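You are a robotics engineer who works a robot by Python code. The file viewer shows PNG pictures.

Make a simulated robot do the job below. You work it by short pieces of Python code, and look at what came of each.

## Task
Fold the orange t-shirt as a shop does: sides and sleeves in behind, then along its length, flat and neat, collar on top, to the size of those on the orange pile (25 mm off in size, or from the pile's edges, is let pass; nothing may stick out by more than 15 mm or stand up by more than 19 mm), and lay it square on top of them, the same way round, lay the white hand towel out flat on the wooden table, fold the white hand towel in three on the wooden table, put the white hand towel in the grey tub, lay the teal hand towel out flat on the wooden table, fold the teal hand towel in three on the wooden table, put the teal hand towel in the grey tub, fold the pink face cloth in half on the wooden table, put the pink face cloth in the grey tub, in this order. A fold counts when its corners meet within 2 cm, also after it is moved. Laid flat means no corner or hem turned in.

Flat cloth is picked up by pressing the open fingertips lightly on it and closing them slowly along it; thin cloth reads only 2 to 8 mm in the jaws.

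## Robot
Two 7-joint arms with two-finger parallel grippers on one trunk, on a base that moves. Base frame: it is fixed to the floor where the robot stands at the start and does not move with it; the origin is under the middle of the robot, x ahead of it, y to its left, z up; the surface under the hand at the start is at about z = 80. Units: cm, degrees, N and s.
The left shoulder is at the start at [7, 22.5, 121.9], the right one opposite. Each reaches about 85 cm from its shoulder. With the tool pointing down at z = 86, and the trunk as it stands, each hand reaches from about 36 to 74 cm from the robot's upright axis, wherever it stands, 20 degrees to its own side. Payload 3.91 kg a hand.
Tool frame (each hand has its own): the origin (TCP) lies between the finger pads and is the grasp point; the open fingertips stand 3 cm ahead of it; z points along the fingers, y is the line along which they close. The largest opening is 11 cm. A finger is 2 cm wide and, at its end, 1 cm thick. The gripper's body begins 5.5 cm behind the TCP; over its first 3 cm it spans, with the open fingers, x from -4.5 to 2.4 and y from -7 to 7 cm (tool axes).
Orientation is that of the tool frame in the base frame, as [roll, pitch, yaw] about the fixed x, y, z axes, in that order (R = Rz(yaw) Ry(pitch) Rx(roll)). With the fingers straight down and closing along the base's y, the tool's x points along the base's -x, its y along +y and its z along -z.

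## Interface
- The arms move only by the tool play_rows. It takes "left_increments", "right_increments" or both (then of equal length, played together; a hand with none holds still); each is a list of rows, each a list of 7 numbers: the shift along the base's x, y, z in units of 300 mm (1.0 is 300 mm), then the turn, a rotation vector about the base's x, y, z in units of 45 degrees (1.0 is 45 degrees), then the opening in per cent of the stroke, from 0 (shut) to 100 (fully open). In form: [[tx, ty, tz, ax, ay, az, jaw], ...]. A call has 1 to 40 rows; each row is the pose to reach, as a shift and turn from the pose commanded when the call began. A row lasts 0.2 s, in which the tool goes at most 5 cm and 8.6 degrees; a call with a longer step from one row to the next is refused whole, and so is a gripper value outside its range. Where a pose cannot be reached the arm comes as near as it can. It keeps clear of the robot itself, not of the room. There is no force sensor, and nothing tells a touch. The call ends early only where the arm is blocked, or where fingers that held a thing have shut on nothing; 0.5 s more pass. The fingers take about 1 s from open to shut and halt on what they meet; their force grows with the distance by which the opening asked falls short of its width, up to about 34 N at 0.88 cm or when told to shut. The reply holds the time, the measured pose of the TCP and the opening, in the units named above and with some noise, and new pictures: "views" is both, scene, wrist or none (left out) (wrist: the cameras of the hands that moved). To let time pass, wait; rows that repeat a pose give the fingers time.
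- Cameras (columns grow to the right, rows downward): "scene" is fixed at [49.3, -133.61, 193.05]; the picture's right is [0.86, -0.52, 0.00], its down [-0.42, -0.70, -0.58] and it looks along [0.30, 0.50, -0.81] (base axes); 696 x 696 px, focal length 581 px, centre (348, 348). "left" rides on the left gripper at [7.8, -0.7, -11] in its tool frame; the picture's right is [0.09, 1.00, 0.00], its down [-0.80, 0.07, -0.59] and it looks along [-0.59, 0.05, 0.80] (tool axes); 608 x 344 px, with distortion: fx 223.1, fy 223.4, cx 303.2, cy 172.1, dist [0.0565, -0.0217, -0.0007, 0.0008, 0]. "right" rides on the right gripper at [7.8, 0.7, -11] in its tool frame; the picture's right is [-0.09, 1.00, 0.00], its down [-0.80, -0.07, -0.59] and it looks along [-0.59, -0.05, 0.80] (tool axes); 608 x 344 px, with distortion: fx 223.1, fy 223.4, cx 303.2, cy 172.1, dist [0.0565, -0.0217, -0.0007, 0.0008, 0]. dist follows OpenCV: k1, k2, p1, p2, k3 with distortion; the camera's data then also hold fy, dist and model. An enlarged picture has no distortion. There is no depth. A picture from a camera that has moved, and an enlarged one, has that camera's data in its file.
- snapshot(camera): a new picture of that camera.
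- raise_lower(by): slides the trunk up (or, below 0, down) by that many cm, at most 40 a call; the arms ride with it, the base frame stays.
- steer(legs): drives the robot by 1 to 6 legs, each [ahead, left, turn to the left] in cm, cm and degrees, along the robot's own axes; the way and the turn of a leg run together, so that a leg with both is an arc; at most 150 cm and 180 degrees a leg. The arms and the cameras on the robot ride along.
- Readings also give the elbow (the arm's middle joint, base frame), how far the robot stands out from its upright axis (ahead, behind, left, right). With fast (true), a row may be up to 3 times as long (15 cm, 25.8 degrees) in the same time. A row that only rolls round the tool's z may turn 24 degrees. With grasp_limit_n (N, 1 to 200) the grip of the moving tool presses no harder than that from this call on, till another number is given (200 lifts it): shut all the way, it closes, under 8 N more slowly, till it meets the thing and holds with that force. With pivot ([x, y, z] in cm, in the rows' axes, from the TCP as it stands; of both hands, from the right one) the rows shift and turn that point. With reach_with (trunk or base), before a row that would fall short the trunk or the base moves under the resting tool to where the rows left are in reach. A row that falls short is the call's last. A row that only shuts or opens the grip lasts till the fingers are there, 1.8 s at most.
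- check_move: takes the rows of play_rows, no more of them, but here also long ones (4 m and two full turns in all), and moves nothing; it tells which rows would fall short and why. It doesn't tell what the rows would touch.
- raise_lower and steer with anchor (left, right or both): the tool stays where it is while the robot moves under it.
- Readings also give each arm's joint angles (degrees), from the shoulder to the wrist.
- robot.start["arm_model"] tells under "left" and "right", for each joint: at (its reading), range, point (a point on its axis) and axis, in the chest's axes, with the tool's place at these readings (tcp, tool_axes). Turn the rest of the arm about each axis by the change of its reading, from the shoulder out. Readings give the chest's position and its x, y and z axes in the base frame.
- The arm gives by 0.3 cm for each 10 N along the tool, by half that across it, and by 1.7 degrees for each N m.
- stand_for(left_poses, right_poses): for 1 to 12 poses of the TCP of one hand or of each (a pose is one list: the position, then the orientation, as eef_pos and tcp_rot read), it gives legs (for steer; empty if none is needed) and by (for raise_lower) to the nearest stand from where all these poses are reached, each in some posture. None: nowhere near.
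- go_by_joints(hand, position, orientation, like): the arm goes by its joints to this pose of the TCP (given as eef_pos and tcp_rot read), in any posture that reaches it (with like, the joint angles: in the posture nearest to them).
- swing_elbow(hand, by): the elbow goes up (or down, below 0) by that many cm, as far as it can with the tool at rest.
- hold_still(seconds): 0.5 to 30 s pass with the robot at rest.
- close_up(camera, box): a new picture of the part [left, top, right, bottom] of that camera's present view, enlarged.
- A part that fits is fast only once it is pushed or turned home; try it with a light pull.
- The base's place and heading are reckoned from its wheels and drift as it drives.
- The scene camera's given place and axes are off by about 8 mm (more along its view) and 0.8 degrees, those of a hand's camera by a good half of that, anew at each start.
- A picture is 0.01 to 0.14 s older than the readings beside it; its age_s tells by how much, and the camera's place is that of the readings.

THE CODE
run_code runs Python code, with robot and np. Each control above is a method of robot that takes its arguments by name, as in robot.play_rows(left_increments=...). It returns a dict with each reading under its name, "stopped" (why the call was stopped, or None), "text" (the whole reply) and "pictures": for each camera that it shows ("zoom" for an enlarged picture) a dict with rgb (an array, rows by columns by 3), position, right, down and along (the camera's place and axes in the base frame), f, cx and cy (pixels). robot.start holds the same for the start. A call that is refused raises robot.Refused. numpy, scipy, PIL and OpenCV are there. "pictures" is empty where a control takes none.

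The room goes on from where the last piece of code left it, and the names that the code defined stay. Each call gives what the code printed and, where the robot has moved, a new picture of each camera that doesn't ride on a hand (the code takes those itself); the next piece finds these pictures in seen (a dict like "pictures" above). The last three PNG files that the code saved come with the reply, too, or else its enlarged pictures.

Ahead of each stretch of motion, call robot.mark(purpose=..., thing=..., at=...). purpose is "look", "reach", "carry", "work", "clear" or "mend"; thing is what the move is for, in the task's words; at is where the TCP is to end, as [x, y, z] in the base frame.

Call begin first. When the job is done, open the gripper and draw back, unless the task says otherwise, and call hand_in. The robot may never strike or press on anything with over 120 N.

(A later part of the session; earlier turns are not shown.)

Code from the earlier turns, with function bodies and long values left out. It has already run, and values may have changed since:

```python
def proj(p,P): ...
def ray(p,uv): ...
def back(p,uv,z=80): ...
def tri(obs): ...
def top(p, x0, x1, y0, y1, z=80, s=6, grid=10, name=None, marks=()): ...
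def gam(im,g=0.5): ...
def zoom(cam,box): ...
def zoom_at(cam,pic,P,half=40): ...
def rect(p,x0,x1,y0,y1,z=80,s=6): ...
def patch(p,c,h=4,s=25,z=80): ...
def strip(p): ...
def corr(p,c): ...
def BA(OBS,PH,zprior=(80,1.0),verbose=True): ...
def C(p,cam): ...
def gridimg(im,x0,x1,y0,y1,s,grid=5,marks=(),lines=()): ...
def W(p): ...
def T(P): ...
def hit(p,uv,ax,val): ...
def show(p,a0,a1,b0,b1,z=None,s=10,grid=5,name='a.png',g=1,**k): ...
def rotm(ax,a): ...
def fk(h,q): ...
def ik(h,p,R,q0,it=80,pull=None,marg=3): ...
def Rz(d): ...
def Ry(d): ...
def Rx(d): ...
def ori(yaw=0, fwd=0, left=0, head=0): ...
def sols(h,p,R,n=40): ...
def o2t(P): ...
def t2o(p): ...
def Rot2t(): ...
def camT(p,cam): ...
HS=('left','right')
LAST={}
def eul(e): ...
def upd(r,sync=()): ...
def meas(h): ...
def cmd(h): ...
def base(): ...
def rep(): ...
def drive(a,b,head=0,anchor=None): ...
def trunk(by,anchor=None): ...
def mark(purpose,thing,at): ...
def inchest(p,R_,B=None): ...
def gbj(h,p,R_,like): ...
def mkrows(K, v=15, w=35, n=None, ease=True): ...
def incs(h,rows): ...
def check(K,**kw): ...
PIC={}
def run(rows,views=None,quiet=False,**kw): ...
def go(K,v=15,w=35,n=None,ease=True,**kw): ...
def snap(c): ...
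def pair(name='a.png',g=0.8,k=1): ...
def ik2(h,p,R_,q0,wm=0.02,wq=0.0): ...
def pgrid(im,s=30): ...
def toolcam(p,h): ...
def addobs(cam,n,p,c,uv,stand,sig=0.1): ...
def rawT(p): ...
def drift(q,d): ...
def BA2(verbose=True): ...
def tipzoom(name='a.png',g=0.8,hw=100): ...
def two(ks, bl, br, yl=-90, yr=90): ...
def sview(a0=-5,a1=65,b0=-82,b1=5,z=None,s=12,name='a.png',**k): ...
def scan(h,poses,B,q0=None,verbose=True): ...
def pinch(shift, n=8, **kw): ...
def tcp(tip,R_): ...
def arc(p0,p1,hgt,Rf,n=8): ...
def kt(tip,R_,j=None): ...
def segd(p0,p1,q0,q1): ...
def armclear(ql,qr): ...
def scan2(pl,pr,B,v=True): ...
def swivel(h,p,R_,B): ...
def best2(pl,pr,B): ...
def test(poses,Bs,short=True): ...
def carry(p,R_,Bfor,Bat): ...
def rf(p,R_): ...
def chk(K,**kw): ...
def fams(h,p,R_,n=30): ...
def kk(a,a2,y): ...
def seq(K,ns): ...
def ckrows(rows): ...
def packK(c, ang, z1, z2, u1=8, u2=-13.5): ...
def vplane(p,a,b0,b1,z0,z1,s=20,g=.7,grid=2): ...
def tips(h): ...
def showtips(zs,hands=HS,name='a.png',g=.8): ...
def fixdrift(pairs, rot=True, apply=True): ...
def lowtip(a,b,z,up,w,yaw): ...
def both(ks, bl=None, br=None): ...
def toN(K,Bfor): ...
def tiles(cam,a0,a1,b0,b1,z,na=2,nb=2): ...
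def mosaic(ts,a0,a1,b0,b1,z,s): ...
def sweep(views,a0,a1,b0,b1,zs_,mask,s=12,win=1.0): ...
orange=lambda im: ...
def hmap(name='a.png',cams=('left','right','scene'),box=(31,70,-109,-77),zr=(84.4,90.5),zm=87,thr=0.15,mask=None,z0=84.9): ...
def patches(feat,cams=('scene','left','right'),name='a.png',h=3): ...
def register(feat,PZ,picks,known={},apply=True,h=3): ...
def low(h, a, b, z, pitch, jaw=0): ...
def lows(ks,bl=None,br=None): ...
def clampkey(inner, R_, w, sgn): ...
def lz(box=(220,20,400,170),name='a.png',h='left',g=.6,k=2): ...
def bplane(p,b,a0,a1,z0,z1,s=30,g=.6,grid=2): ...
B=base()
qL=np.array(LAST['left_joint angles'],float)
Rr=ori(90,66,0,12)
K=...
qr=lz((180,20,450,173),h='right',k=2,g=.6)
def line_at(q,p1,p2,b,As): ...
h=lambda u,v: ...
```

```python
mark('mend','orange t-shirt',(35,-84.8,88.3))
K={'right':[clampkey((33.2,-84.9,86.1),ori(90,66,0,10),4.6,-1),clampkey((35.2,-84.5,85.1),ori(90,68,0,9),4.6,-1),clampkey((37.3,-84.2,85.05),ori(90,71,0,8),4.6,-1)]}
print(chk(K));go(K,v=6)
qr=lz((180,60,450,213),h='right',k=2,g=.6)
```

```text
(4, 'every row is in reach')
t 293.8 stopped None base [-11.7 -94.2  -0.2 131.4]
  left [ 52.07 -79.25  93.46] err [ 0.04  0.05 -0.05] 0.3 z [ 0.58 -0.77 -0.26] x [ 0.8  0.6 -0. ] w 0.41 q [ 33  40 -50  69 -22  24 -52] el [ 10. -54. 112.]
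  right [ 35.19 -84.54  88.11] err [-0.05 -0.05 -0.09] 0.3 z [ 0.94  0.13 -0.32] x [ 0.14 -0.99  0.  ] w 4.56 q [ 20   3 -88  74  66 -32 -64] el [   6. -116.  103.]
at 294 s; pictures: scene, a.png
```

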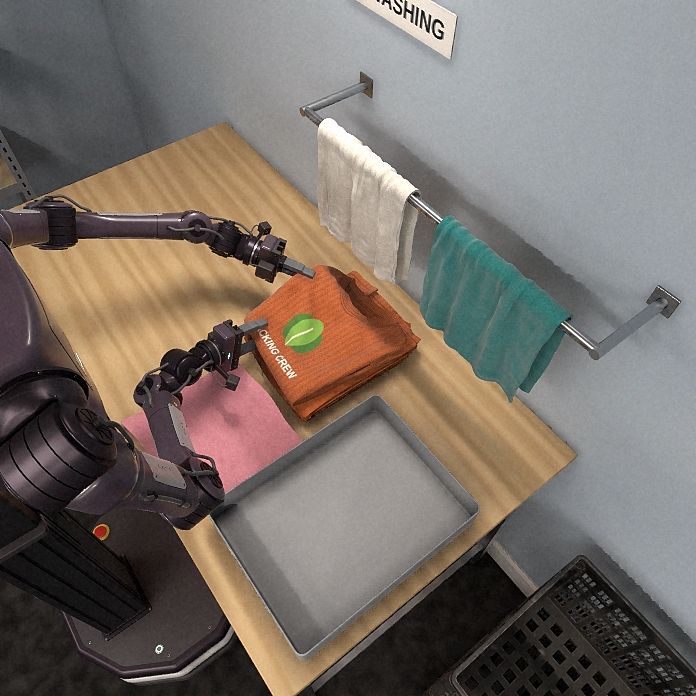

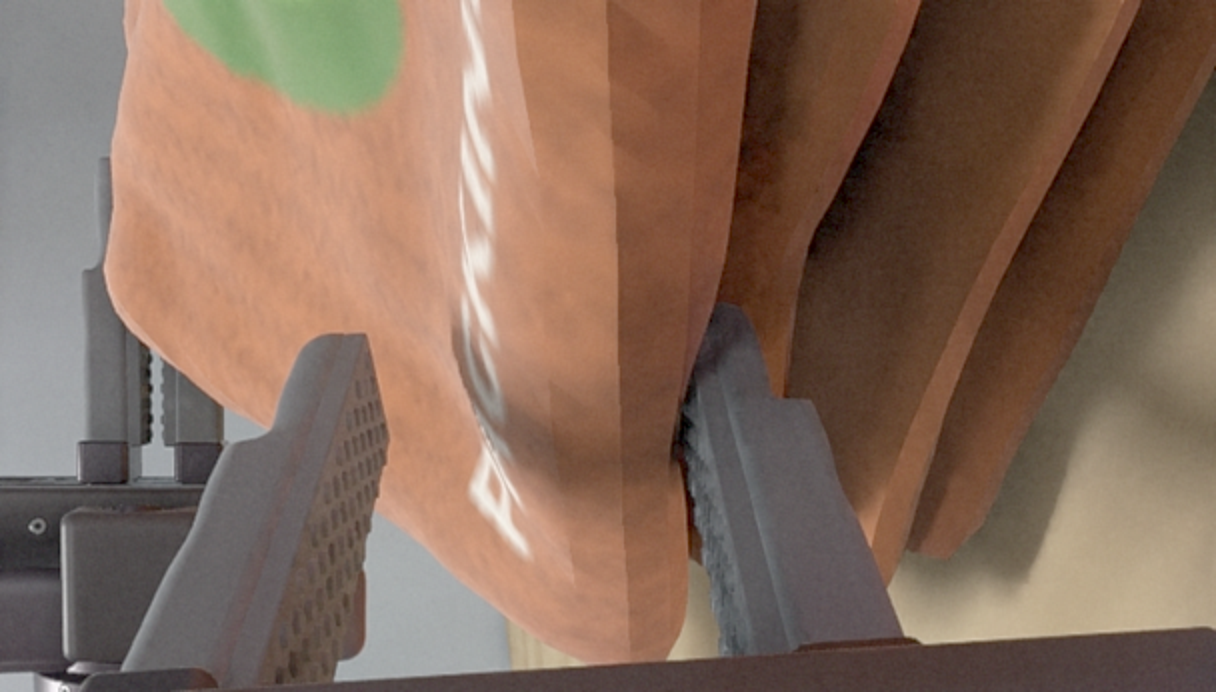

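```python
pinch({'right':(-0.1,0,-0.6)},n=4)
pr,Rr=cmd('right');tr=pr+3*Rr[:,2];pl,Rl=cmd('left');tl=pl+3*Rl[:,2];print(tr,tl)
mark('mend','orange t-shirt',pr+[-2.6,-1.5,0.3])
go({'right':[kt(tr+[-0.8,-0.4,0.4],Rz(1)@Rr),kt(tr+[-2.7,-1.5,0.3],Rz(4)@Rr)],'left':[kt(tl+[-0.2,-0.2,-0.2],Rl),kt(tl+[-1.3,-0.8,-0.6],Rl)]},n=6)
ql=lz((100,0,520,238),k=2,g=.5)
sview(26,72,-112,-70,z=86.5,s=18,name='b.png',g=.7)
```

```text
t 295.8 stopped None base [-11.7 -94.2  -0.2 131.4]
  left [ 52.06 -79.25  93.45] err [ 0.03  0.04 -0.06] 0.3 z [ 0.58 -0.77 -0.26] x [ 0.8  0.6 -0. ] w 0.41 q [ 33  40 -50  69 -22  24 -52] el [ 10. -54. 112.]
  right [ 35.15 -84.53  87.51] err [ 0.01 -0.04 -0.09] 0.3 z [ 0.94  0.13 -0.33] x [ 0.14 -0.99  0.  ] w 0.82 q [ 20   3 -88  73  65 -32 -64] el [   5. -116.  103.]
[ 37.94151942 -84.09578624  86.62469272] [ 53.75690501 -81.6240243   92.73185165]
t 297.3 stopped None base [-11.7 -94.2  -0.2 131.3]
  left [ 50.66 -80.12  92.8 ] err [-0.07 -0.02 -0.11] 0.2 z [ 0.57 -0.78 -0.26] x [ 0.8  0.6 -0. ] w 0.41 q [ 31  40 -49  72 -21  23 -52] el [  9. -53. 111.]
  right [ 32.55 -86.26  87.91] err [ 0.09 -0.07  0.01] 0.2 z [ 0.93  0.2  -0.32] x [ 0.21 -0.98 -0.  ] w 0.82 q [ 19  10 -92  82  66 -32 -64] el [   5. -120.  103.]
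at 298 s; pictures: scene, a.png, b.png
```

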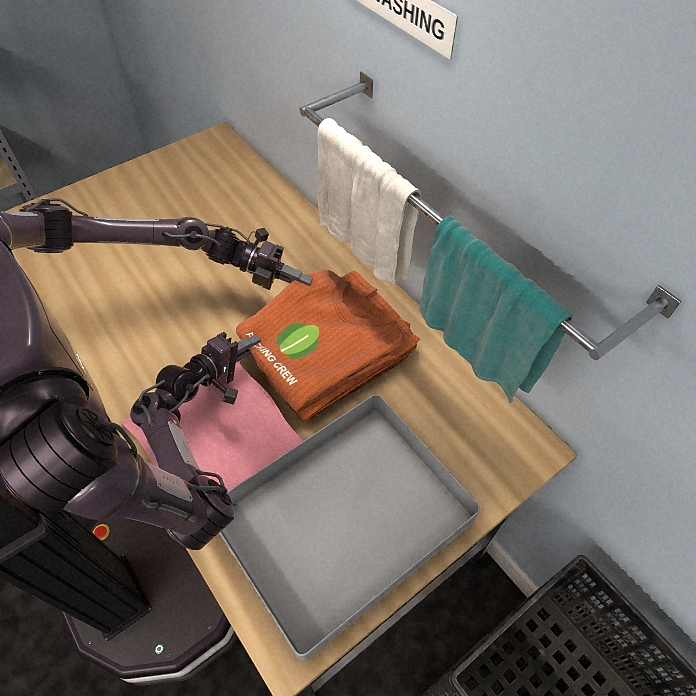

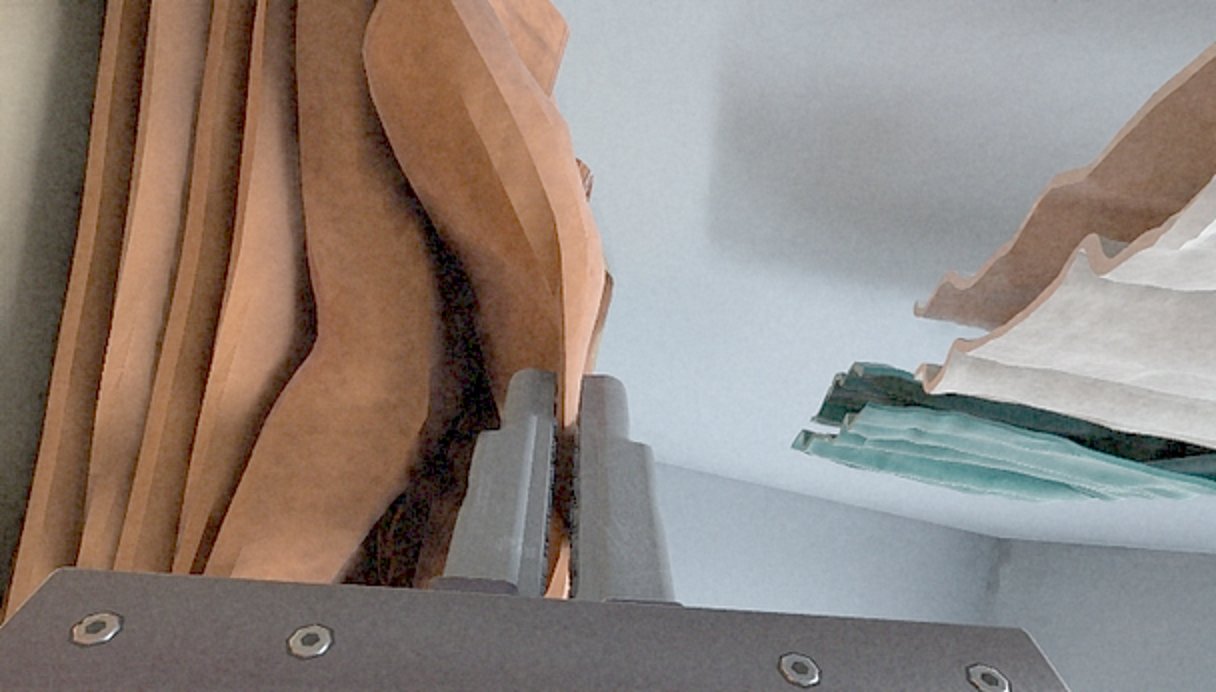

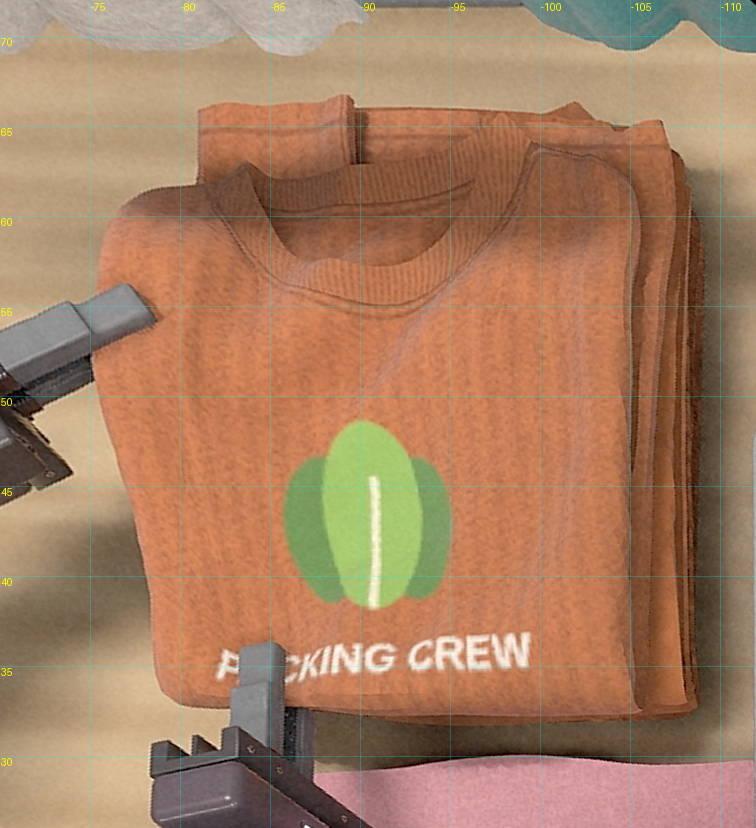

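```python
pr,Rr=cmd('right');tr=pr+3*Rr[:,2];pl,Rl=cmd('left');tl=pl+3*Rl[:,2]
mark('mend','orange t-shirt',pr+[-1.9,-0.7,-0.3])
go({'right':[kt(tr+[-1.9,-0.7,-0.3],Rz(2)@Rr)],'left':[kt(tl+[-1.8,-0.3,0],Rl)]},n=5)
ql=lz((100,0,520,238),k=2,g=.5)
sview(26,72,-112,-70,z=86.5,s=18,name='b.png',g=.7)
```

```text
t 299.0 stopped None base [-11.7 -94.2  -0.2 131.3]
  left [ 48.87 -80.4   92.78] err [-0.07 -0.   -0.13] 0.3 z [ 0.57 -0.78 -0.26] x [ 0.8  0.6 -0. ] w 0.41 q [ 28  42 -48  76 -20  22 -52] el [  7. -53. 111.]
  right [ 30.74 -87.02  87.56] err [ 0.15 -0.04 -0.04] 0.5 z [ 0.92  0.23 -0.32] x [ 0.24 -0.97 -0.  ] w 0.82 q [ 18  13 -93  85  66 -30 -65] el [   5. -121.  103.]
at 299 s; pictures: scene, a.png, b.png
```

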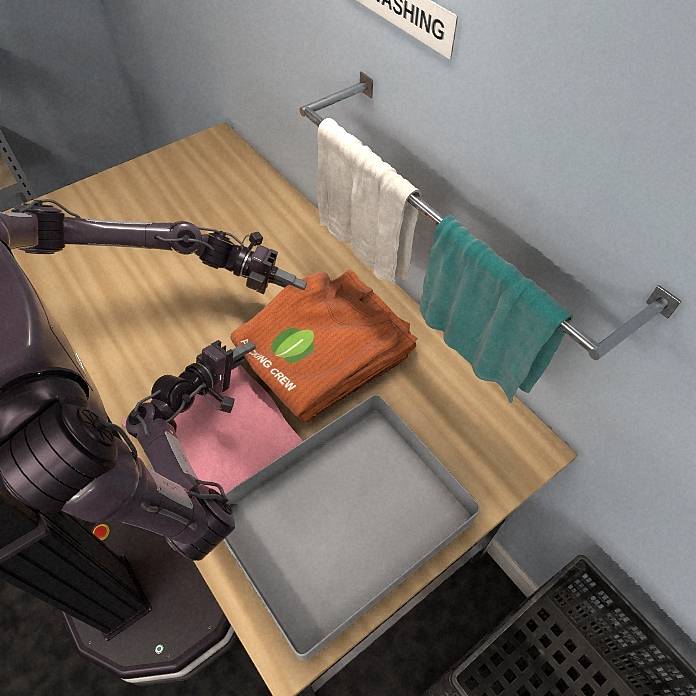

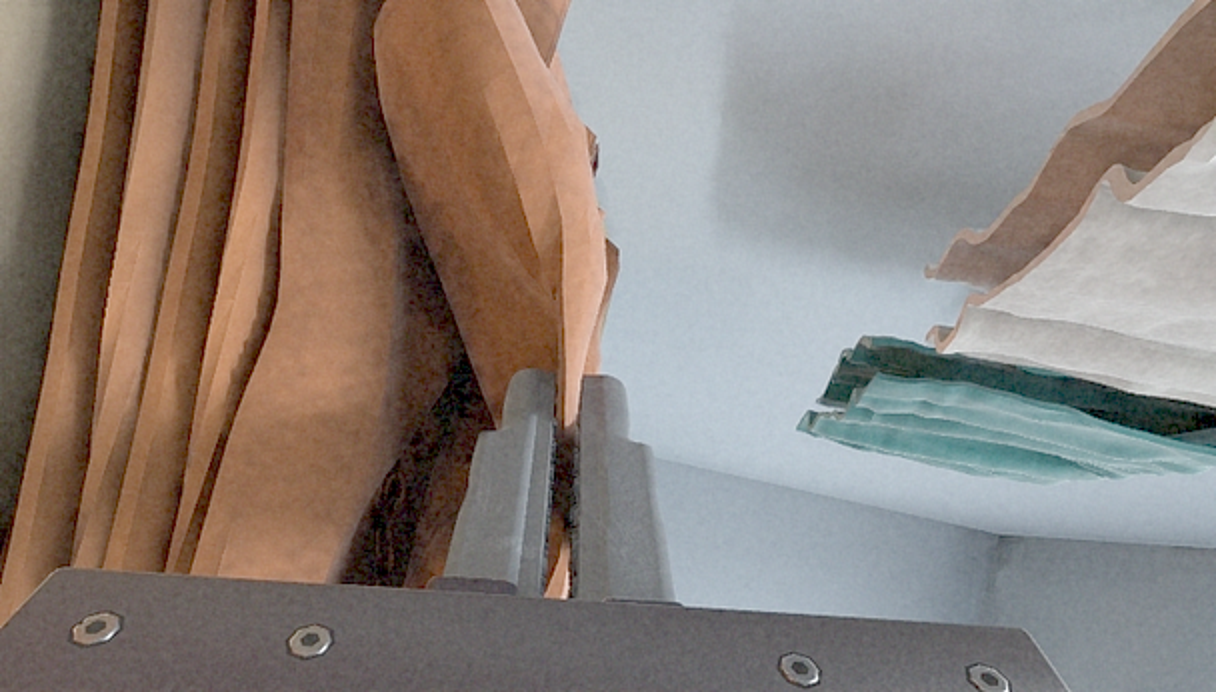

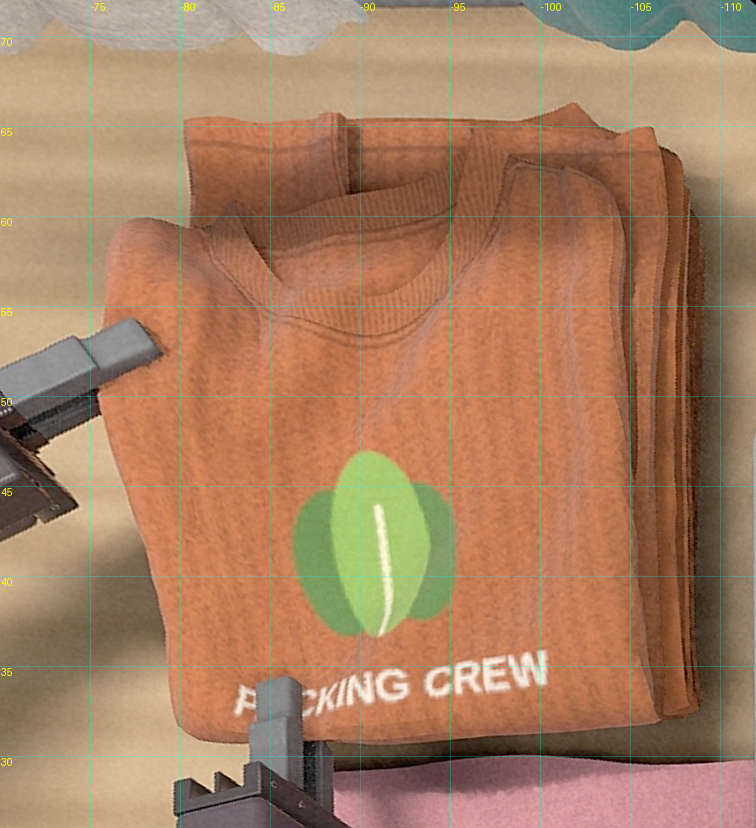

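```python
pr,Rr=cmd('right');tr=pr+3*Rr[:,2];pl,Rl=cmd('left');tl=pl+3*Rl[:,2];print(tr,tl)
up=-Rr[:,1]
run(seq({'right':[kt(tr+up*1.7,Rr,42)]},[4]),quiet=True)
mark('mend','orange t-shirt',pl+[3.6,-0.5,-1.2])
go({'left':[kt(tl+[3.6,-0.5,-1.2],Rz(-2)@Rl)]},n=7)
ql=lz((100,0,520,238),k=2,g=.5)
sview(26,72,-112,-70,z=86.5,s=18,name='b.png',g=.7)
```

```text
[ 33.34151942 -86.29578624  86.62469272] [ 50.65690501 -82.7240243   92.13185165]
t 302.0 stopped None base [-11.7 -94.2  -0.2 131.3]
  left [ 52.63 -80.79  91.66] err [ 0.01  0.04 -0.05] 0.2 z [ 0.55 -0.79 -0.26] x [0.82 0.57 0.  ] w 0.41 q [ 36  36 -52  62 -23  28 -54] el [ 11. -55. 112.]
  right [ 31.08 -86.88  89.13] err [-0.05 -0.03 -0.08] 0.3 z [ 0.92  0.22 -0.32] x [ 0.24 -0.97 -0.  ] w 4.59 q [ 19  13 -93  88  67 -32 -67] el [   5. -121.  103.]
at 302 s; pictures: scene, a.png, b.png
```

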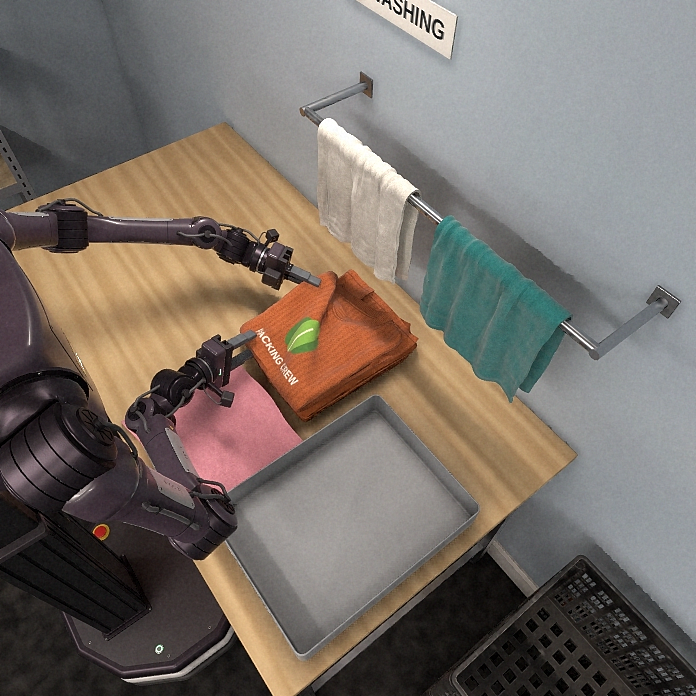

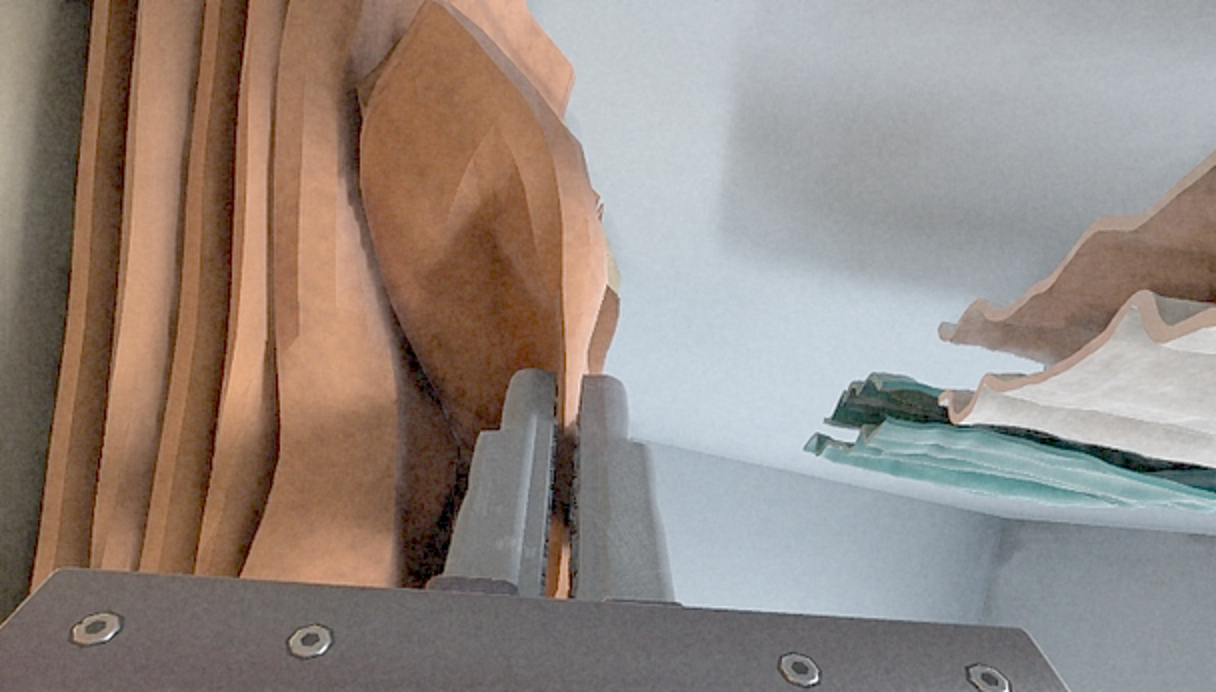

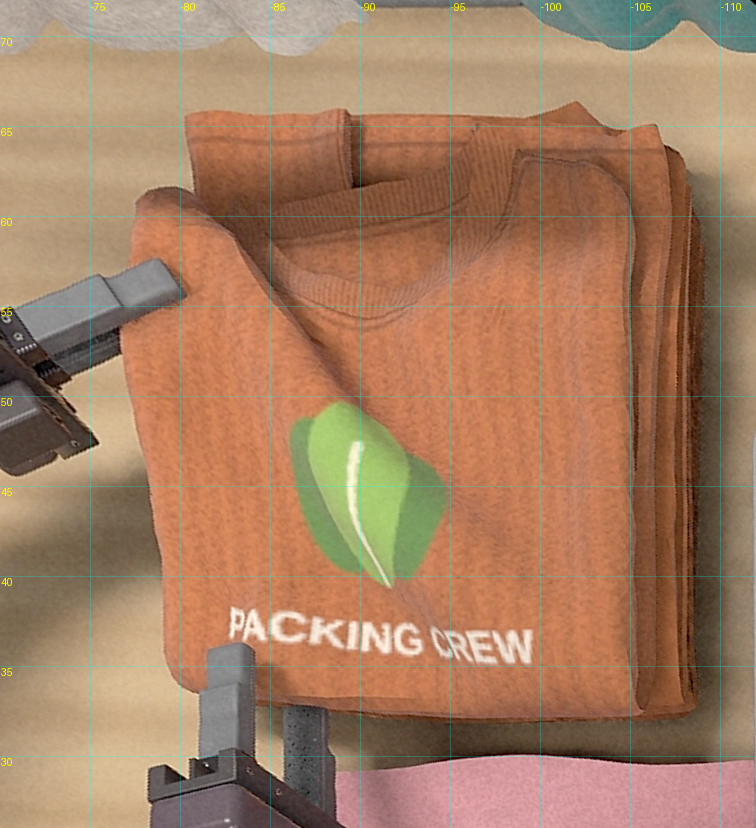

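```python
pl,Rl=cmd('left');tl=pl+3*Rl[:,2];print(tl)
R1=Ry(-28)@Rl
K={'left':[kt(tl+[0,-0.2,2.5],Ry(-15)@Rl),kt(tl+[0.2,-0.4,5.0],R1)]}
print(R1.round(2),chk(K))
mark('mend','orange t-shirt',K['left'][-1][0])
go(K,n=8)
ql=lz((60,0,560,283),k=2,g=.5)
sview(26,72,-112,-70,z=86.5,s=18,name='b.png',g=.7)
```

```text
[ 54.25690501 -83.2240243   90.93185165]
[[ 0.73 -0.32  0.6 ]
 [ 0.57 -0.21 -0.8 ]
 [ 0.39  0.92  0.03]] (5, 'every row is in reach')
t 304.2 stopped None base [-11.7 -94.2  -0.2 131.3]
  left [ 52.64 -81.16  95.79] err [ 0.    0.08 -0.06] 0.3 z [ 0.6  -0.8   0.03] x [0.73 0.57 0.38] w 0.41 q [ 31  35 -51  64  -7  39 -71] el [ 10. -56. 110.]
  right [ 31.09 -86.89  89.12] err [-0.04 -0.04 -0.09] 0.3 z [ 0.92  0.22 -0.32] x [ 0.24 -0.97 -0.  ] w 4.59 q [ 19  13 -93  88  67 -32 -67] el [   5. -121.  103.]
at 305 s; pictures: scene, a.png, b.png
```

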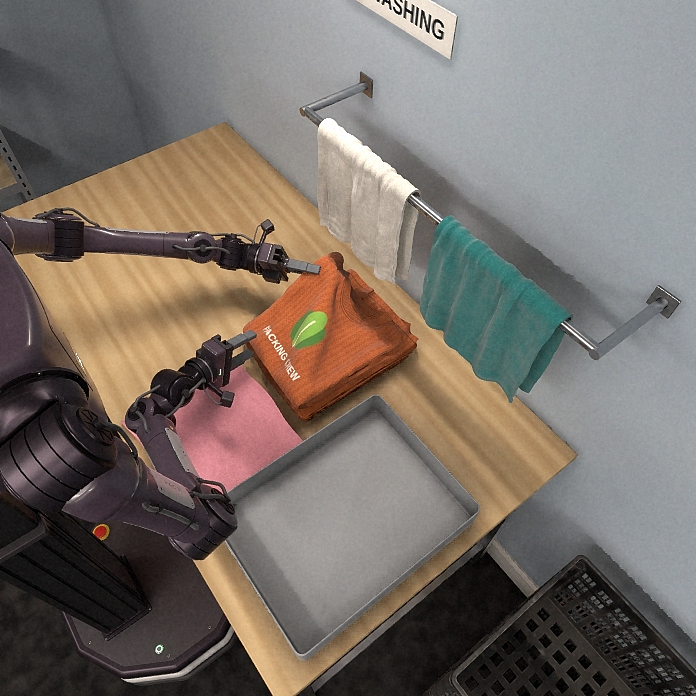

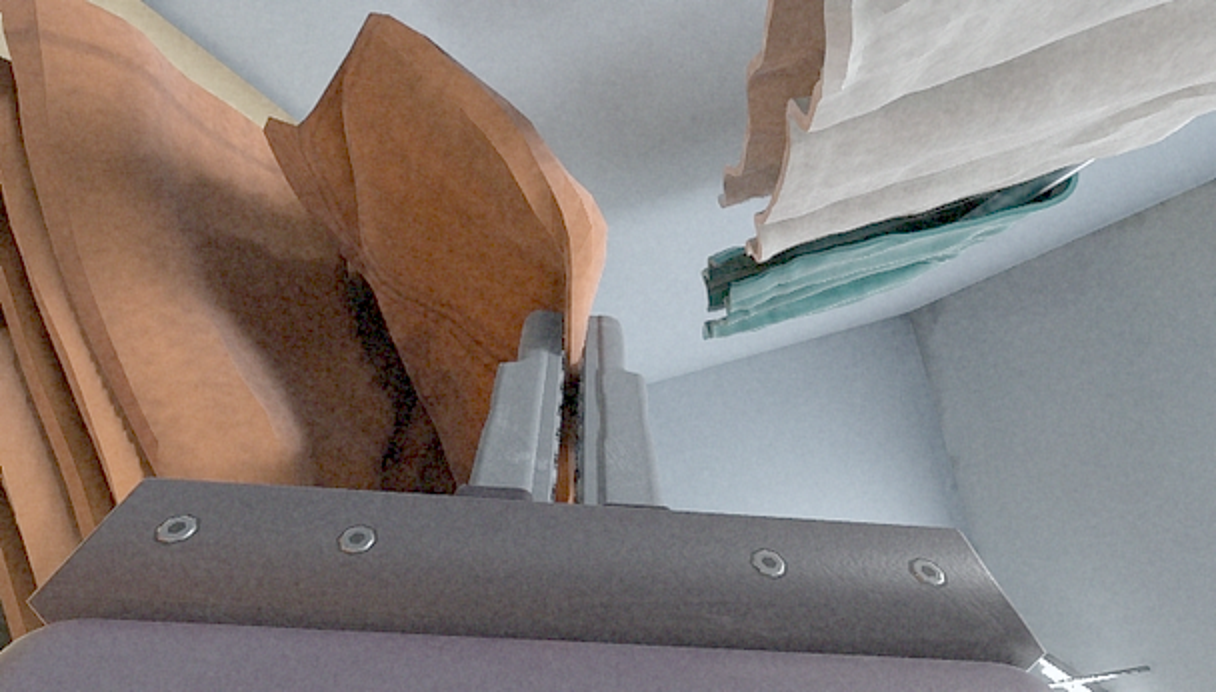

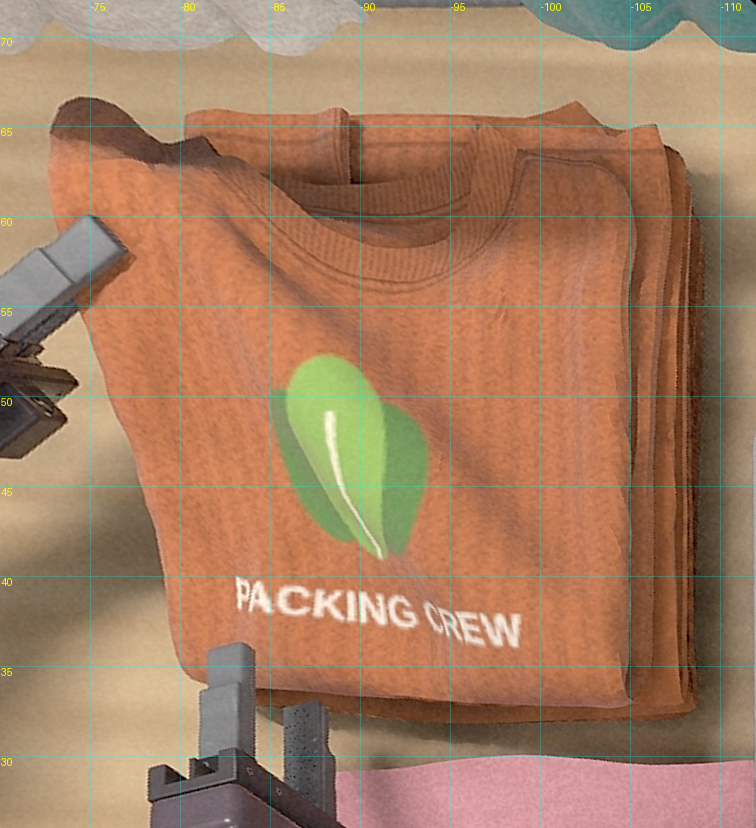

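```python
B=base();qL=np.array(LAST['left_joint angles'],float)
def handpts(p,R_,w=4.6):
    P=[(x,y,z) for x in(-4.5,2.4) for y in(-7,0,7) for z in(-5.5,-8.5)]+[(4.5*np.cos(t),4.5*np.sin(t),z) for t in np.arange(0,6.28,.5) for z in(-11,-15,-19,-23)]+[(9.5,y,z) for y in(-2,2) for z in(-9,-13)]
    return p+np.array(P)@R_.T
def tubclear(p,R_):
    P=handpts(p,R_);d=np.stack([np.maximum(0,np.maximum(P[:,0]-47,6.5-P[:,0])),np.maximum(0,np.maximum(P[:,1]+113.5,-144-P[:,1])),np.maximum(0,P[:,2]-90)],1)
    return round(float(np.linalg.norm(d,axis=1).min()),1),round(float(P[:,2].min()),1),round(float(P[P[:,0]>58,2].max()) if (P[:,0]>58).any() else 0,1)
for az,pt in((55,58),(62,58),(55,64)):
    Rr=ori(90,pt,0,az);print(az,pt)
    ks=[clampkey((55,-108.5,88),Rr,4,-1),clampkey((57.5,-102,86.2),Rr,4,-1),clampkey((59.5,-104,89),Rr,.5,-1),clampkey((59.5,-104,87),Rr,.5,-1)]
    o=scan('right',[k[:2] for k in ks],B);print([tubclear(*k[:2]) for k in ks])
sview(36,56,-122,-104,z=90,s=30,name='a.png',g=.8,grid=2)
```

```text
55 58
   right [  54.1 -109.7   91.3] [ 64  40 -97  62  -9  24 -25] err 0.0 marg 50 el [  17. -134.  121.]
   right [  56.6 -103.2   89.5] [ 63  27 -98  51  -8  23 -23] err 0.0 marg 49 el [  19. -128.  119.]
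   right [  58.1 -106.    90.8] [  65   28 -100   48   -8   27  -22] err 0.0 marg 46 el [  20. -129.  120.]
   right [  58.1 -106.    88.8] [  64   25 -100   42   -6   29  -22] err 0.0 marg 40 el [  20. -127.  119.]
[(0.0, 88.3, 97.8), (3.1, 86.5, 98.3), (1.6, 87.8, 101.2), (1.6, 85.8, 99.2)]
62 58
   right [  54.3 -109.8   91.3] [  68   36 -106   55   -6   34  -23] err 0.0 marg 41 el [  18. -133.  122.]
   right [  56.8 -103.3   89.5] [  66   23 -105   43   -5   34  -21] err 0.0 marg 41 el [  21. -127.  119.]
   right [  58.4 -106.1   90.8] [  67   23 -106   38   -5   39  -20] err 0.0 marg 36 el [  21. -127.  120.]
   right [  58.4 -106.1   88.8] [  65   19 -107   31   -3   42  -20] err 0.0 marg 29 el [  21. -125.  119.]
[(0.0, 88.3, 99.9), (2.8, 86.5, 98.3), (2.3, 87.8, 101.2), (2.3, 85.8, 99.2)]
55 64
   right [  54.  -110.    91.1] [ 61  40 -97  60  -1  28 -24] err 0.0 marg 50 el [  16. -134.  119.]
   right [  56.5 -103.5   89.3] [ 60  27 -96  49  -1  26 -23] err 0.0 marg 47 el [  19. -129.  117.]
   right [  58.  -106.1   90.5] [ 61  28 -97  45  -2  31 -23] err 0.0 marg 43 el [  19. -129.  118.]
   right [  58.  -106.1   88.5] [ 59  24 -97  39   0  33 -23] err 0.0 marg 37 el [  19. -127.  117.]
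[(0.0, 87.2, 0), (2.0, 85.4, 96.8), (1.7, 86.7, 99.2), (1.6, 84.7, 97.2)]
at 305 s; pictures: a.png
```

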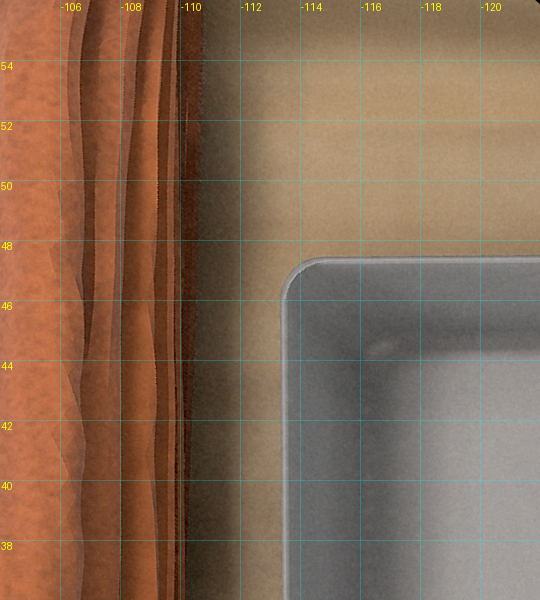

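```python
def tubclear(p,R_):
    P=handpts(p,R_);d=np.stack([np.maximum(0,np.maximum(P[:,0]-47.5,6.5-P[:,0])),np.maximum(0,np.maximum(P[:,1]+113.4,-144-P[:,1])),np.maximum(0,P[:,2]-90)],1)
    return round(float(np.linalg.norm(d,axis=1).min()),1),round(float(P[P[:,0]>58,2].max()) if (P[:,0]>58).any() else 0,1)
for az,pt in((66,52),(70,55),(72,50)):
    Rr=ori(90,pt,0,az);print(az,pt)
    ks=[clampkey((58.8,-108.3,88.3),Rr,4,-1),clampkey((59,-105.8,86),Rr,4,-1),clampkey((59.5,-102.5,86),Rr,4,-1),clampkey((61,-104.5,89),Rr,.5,-1),clampkey((61,-104.5,87),Rr,.5,-1)]
    o=scan('right',[k[:2] for k in ks],B);print([tubclear(*k[:2]) for k in ks])
Rr=ori(90,53,0,68)
pr,R0=cmd('right');tr=pr+3*R0[:,2]
K={'right':[kt(tr+[-2,-0.8,0.5],R0),kt((33,-96,95),ori(90,60,0,22)),kt((45,-106,97),ori(90,55,0,45),36),kt((55.5,-109,93),ori(90,53,0,64),36),clampkey((58.8,-108.3,88.3),Rr,4,-1)]}
print(chk(K));rows=mkrows(K,v=16,w=36);print([tubclear(*r[:2]) for r in rows['right']])
```

```text
66 52
   right [  58.3 -109.3   91.7] [  71   23 -106   33  -18   44  -29] err 0.0 marg 31 el [  22. -126.  122.]
   right [  58.5 -106.8   89.4] [  68   16 -110   26  -12   46  -24] err 0.0 marg 24 el [  22. -123.  120.]
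   right [  59.  -103.5   89.4] [  68   12 -114   23   -6   45  -17] err 0.0 marg 21 el [  22. -121.  120.]
   right [  60.1 -106.5   91. ] [  69   12 -119   20   -1   50  -12] err 0.0 marg 18 el [  22. -121.  120.]
   right [  60.1 -106.5   89. ] [  64    6 -118    7    0   54  -12] err 0.4 marg 5 el [  22. -118.  118.]
[(2.7, 102.5), (2.5, 100.2), (3.4, 100.2), (4.1, 103.7), (4.0, 101.7)]
70 55
   right [  58.4 -109.5   91.7] [  70   19 -116   25    0   54  -16] err 0.0 marg 23 el [  22. -125.  121.]
   right [  58.6 -107.    89.4] [  64    8 -115    8    0   59  -17] err 0.1 marg 6 el [  21. -119.  117.]
   right [  59.1 -103.7   89.4] [  64    5 -116    7    0   56  -15] err 0.3 marg 5 el [  22. -117.  117.]
   right [  60.2 -106.7   90.9] [  65    7 -116    7    0   59  -15] err 0.7 marg 5 el [  22. -119.  118.]
   right [  60.2 -106.7   88.9] [  64    7 -115    7    0   57  -16] err 1.4 marg 5 el [  21. -118.  117.]
[(3.0, 102.3), (3.1, 100.0), (3.7, 101.3), (4.7, 105.1), (4.7, 103.1)]
72 50
   right [  58.5 -109.3   91.8] [  72   17 -122   24   -2   55  -15] err 0.0 marg 22 el [  22. -124.  121.]
   right [  58.7 -106.8   89.5] [  65    7 -122    8    0   59  -13] err 0.2 marg 6 el [  22. -118.  118.]
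   right [  59.2 -103.5   89.5] [  65    4 -123    7    0   56  -11] err 0.5 marg 5 el [  22. -117.  118.]
   right [  60.3 -106.5   91.1] [  67    6 -123    7    0   59  -11] err 0.8 marg 5 el [  22. -118.  119.]
   right [  60.3 -106.5   89.1] [  65    6 -122    7    0   57  -13] err 1.4 marg 5 el [  22. -118.  118.]
[(3.8, 104.9), (3.5, 102.6), (4.1, 105.2), (5.3, 108.3), (5.2, 106.3)]
(15, 'every row is in reach')
[(14.0, 0), (13.1, 0), (11.5, 0), (10.5, 0), (10.2, 0), (10.2, 0), (8.4, 0), (6.8, 0), (5.9, 0), (5.9, 0), (6.1, 0), (6.0, 0), (5.2, 0), (4.1, 0), (2.9, 102.2), (1.7, 103.1), (2.6, 103.0), (2.8, 102.4)]
at 305 s; pictures: scene
```

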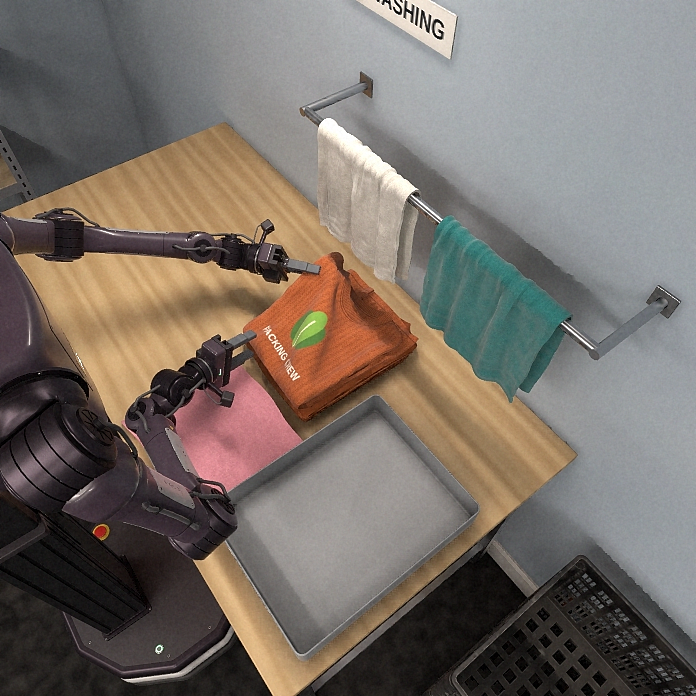

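```python
Rr=ori(90,53,0,66)
K={'right':[kt(tr+[-2,-0.8,0.5],R0),kt((33,-96,95),ori(90,60,0,22)),kt((45,-105,97),ori(90,55,0,45),36),kt((56.5,-107.8,93.3),ori(90,53,0,63),36),clampkey((58.8,-108.3,88.3),Rr,4,-1)]}
rows=mkrows(K,v=16,w=36);print(min(tubclear(*r[:2])[0] for r in rows['right']))
mark('mend','orange t-shirt',K['right'][-1][0])
run(rows)
qr=lz((130,0,490,204),h='right',k=2,g=.7)
sview(26,72,-118,-70,z=86.5,s=18,name='b.png',g=.7)
```

```text
2.3
t 309.1 stopped None base [-11.7 -94.2  -0.2 131.4]
  left [ 52.69 -81.28  95.79] err [ 0.05 -0.05 -0.06] 0.3 z [ 0.6  -0.8   0.03] x [0.73 0.57 0.38] w 0.41 q [ 31  35 -51  64  -7  39 -71] el [ 10. -56. 110.]
  right [  58.26 -109.46   91.59] err [-0.05 -0.07 -0.11] 0.1 z [ 0.33  0.73 -0.6 ] x [ 0.91 -0.41 -0.  ] w 4.01 q [ 66  24 -86  32 -38  38 -50] el [  21. -127.  120.]
at 309 s; pictures: scene, a.png, b.png
```

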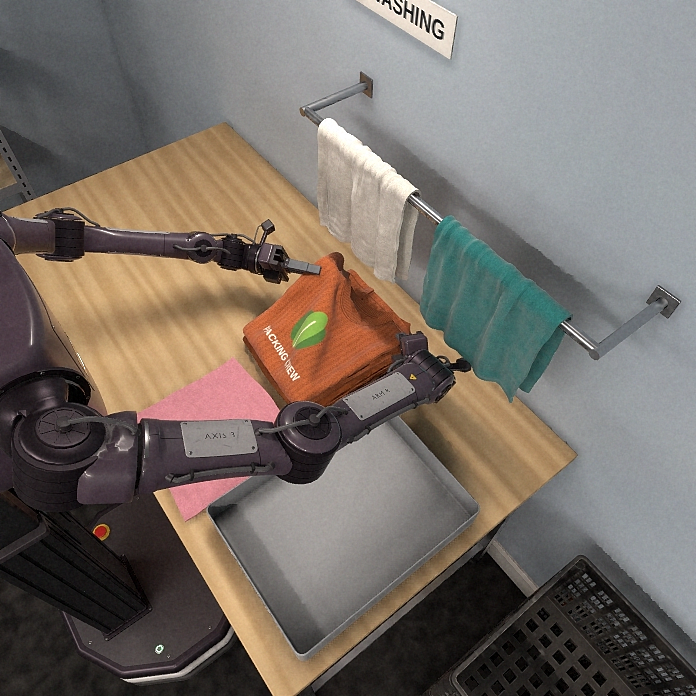

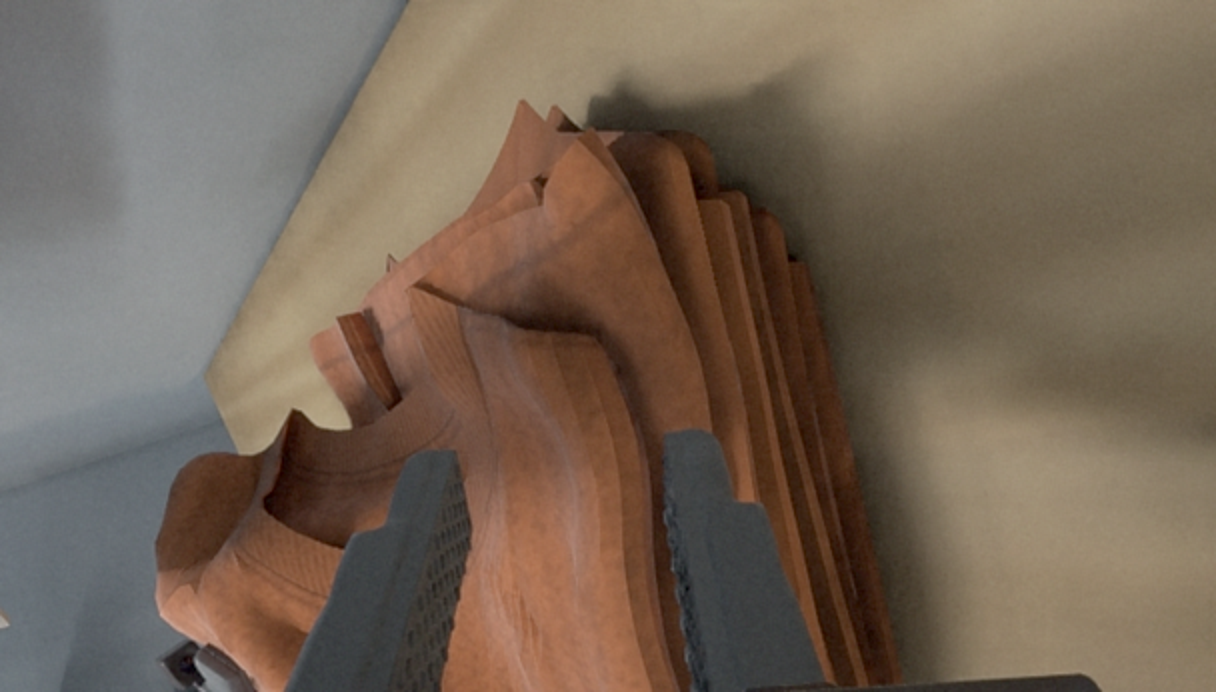

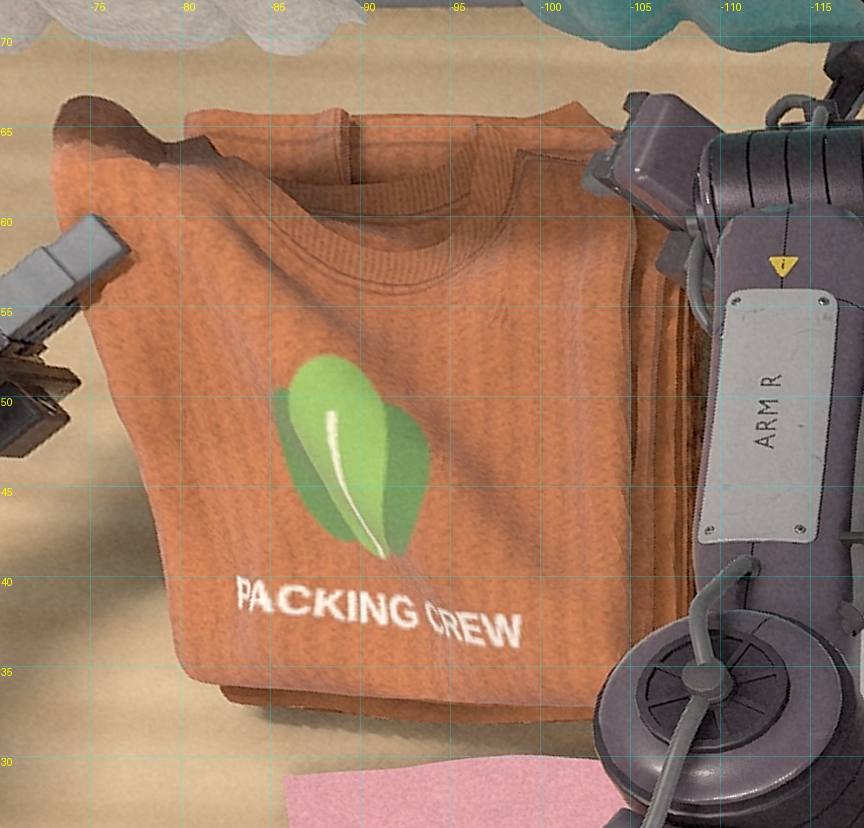

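```python
def line_b(q,p1,p2,a,Bs):
    n=np.cross(ray(q,p1),ray(q,p2));c=q['position']
    return [(b,round(float(c[2]-(n[0]*(a-c[0])+n[1]*(b-c[1]))/n[2]),2)) for b in Bs]
print(qr['position'])
print('top sil',line_b(qr,h(638,430),h(655,530),59,[-106,-105.5,-105,-104.5,-104]))
print('bottom sil',line_b(qr,h(700,360),h(713,430),59,[-107.5,-107,-106.5,-106]))
for nm,uv in(('sh corner',(598,337)),('collar tip R',(410,288)),('collar tip L',(293,408))):
    print(nm,[back(qr,h(*uv),z).round(1) for z in(86,87,88)])
qr2=lz((270,80,390,148),h='right',k=2,g=.6)
```

```text
[  61.44480295 -121.21131856   97.20896614]
top sil [(-106, 86.63), (-105.5, 86.27), (-105, 85.91), (-104.5, 85.55), (-104, 85.18)]
bottom sil [(-107.5, 85.64), (-107, 85.2), (-106.5, 84.77), (-106, 84.34)]
sh corner [array([  61.7, -104.8,   86. ]), array([  61.7, -106.2,   87. ]), array([  61.7, -107.7,   88. ])]
collar tip R [array([ 65.4, -94.9,  86. ]), array([ 65.1, -97.3,  87. ]), array([ 64.7, -99.6,  88. ])]
collar tip L [array([ 64.2, -71.7,  86. ]), array([ 63.9, -76.1,  87. ]), array([ 63.7, -80.5,  88. ])]
at 309 s; pictures: a.png
```

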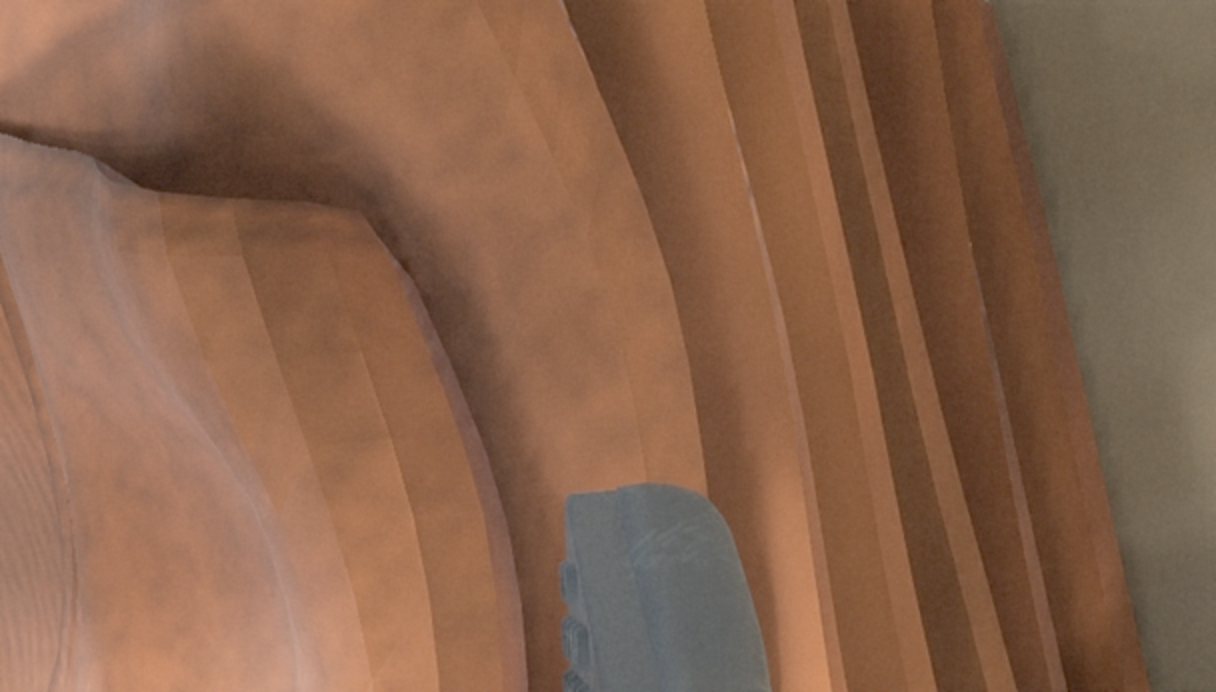

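```python
R2=ori(90,57,0,65)
K={'right':[clampkey((58.8,-106.4,86.5),ori(90,55,0,66),4,-1),clampkey((58.9,-105.3,85.65),R2,4,-1),clampkey((59.1,-104.3,85.55),R2,4,-1),clampkey((59.4,-103.0,85.95),R2,4,-1)]}
rows=seq(K,[3,2,2,2]);print(min(tubclear(*r[:2])[0] for r in rows['right']));ckrows(rows)
mark('mend','orange t-shirt',K['right'][-1][0])
run(rows)
qr=lz((190,50,430,186),h='right',k=2,g=.6)
```

```text
2.1
9 every row is in reach
t 311.8 stopped None base [-11.7 -94.2  -0.2 131.4]
  left [ 52.7  -81.25  95.78] err [ 0.06 -0.02 -0.07] 0.3 z [ 0.6  -0.8   0.03] x [0.73 0.57 0.38] w 0.41 q [ 31  35 -51  64  -7  39 -71] el [ 10. -56. 110.]
  right [  58.81 -104.29   89.15] err [ 0.01  0.   -0.11] 0.3 z [ 0.35  0.76 -0.55] x [ 0.91 -0.42  0.  ] w 4.01 q [ 63  15 -86  23 -30  40 -48] el [  22. -122.  118.]
at 312 s; pictures: scene, a.png
```

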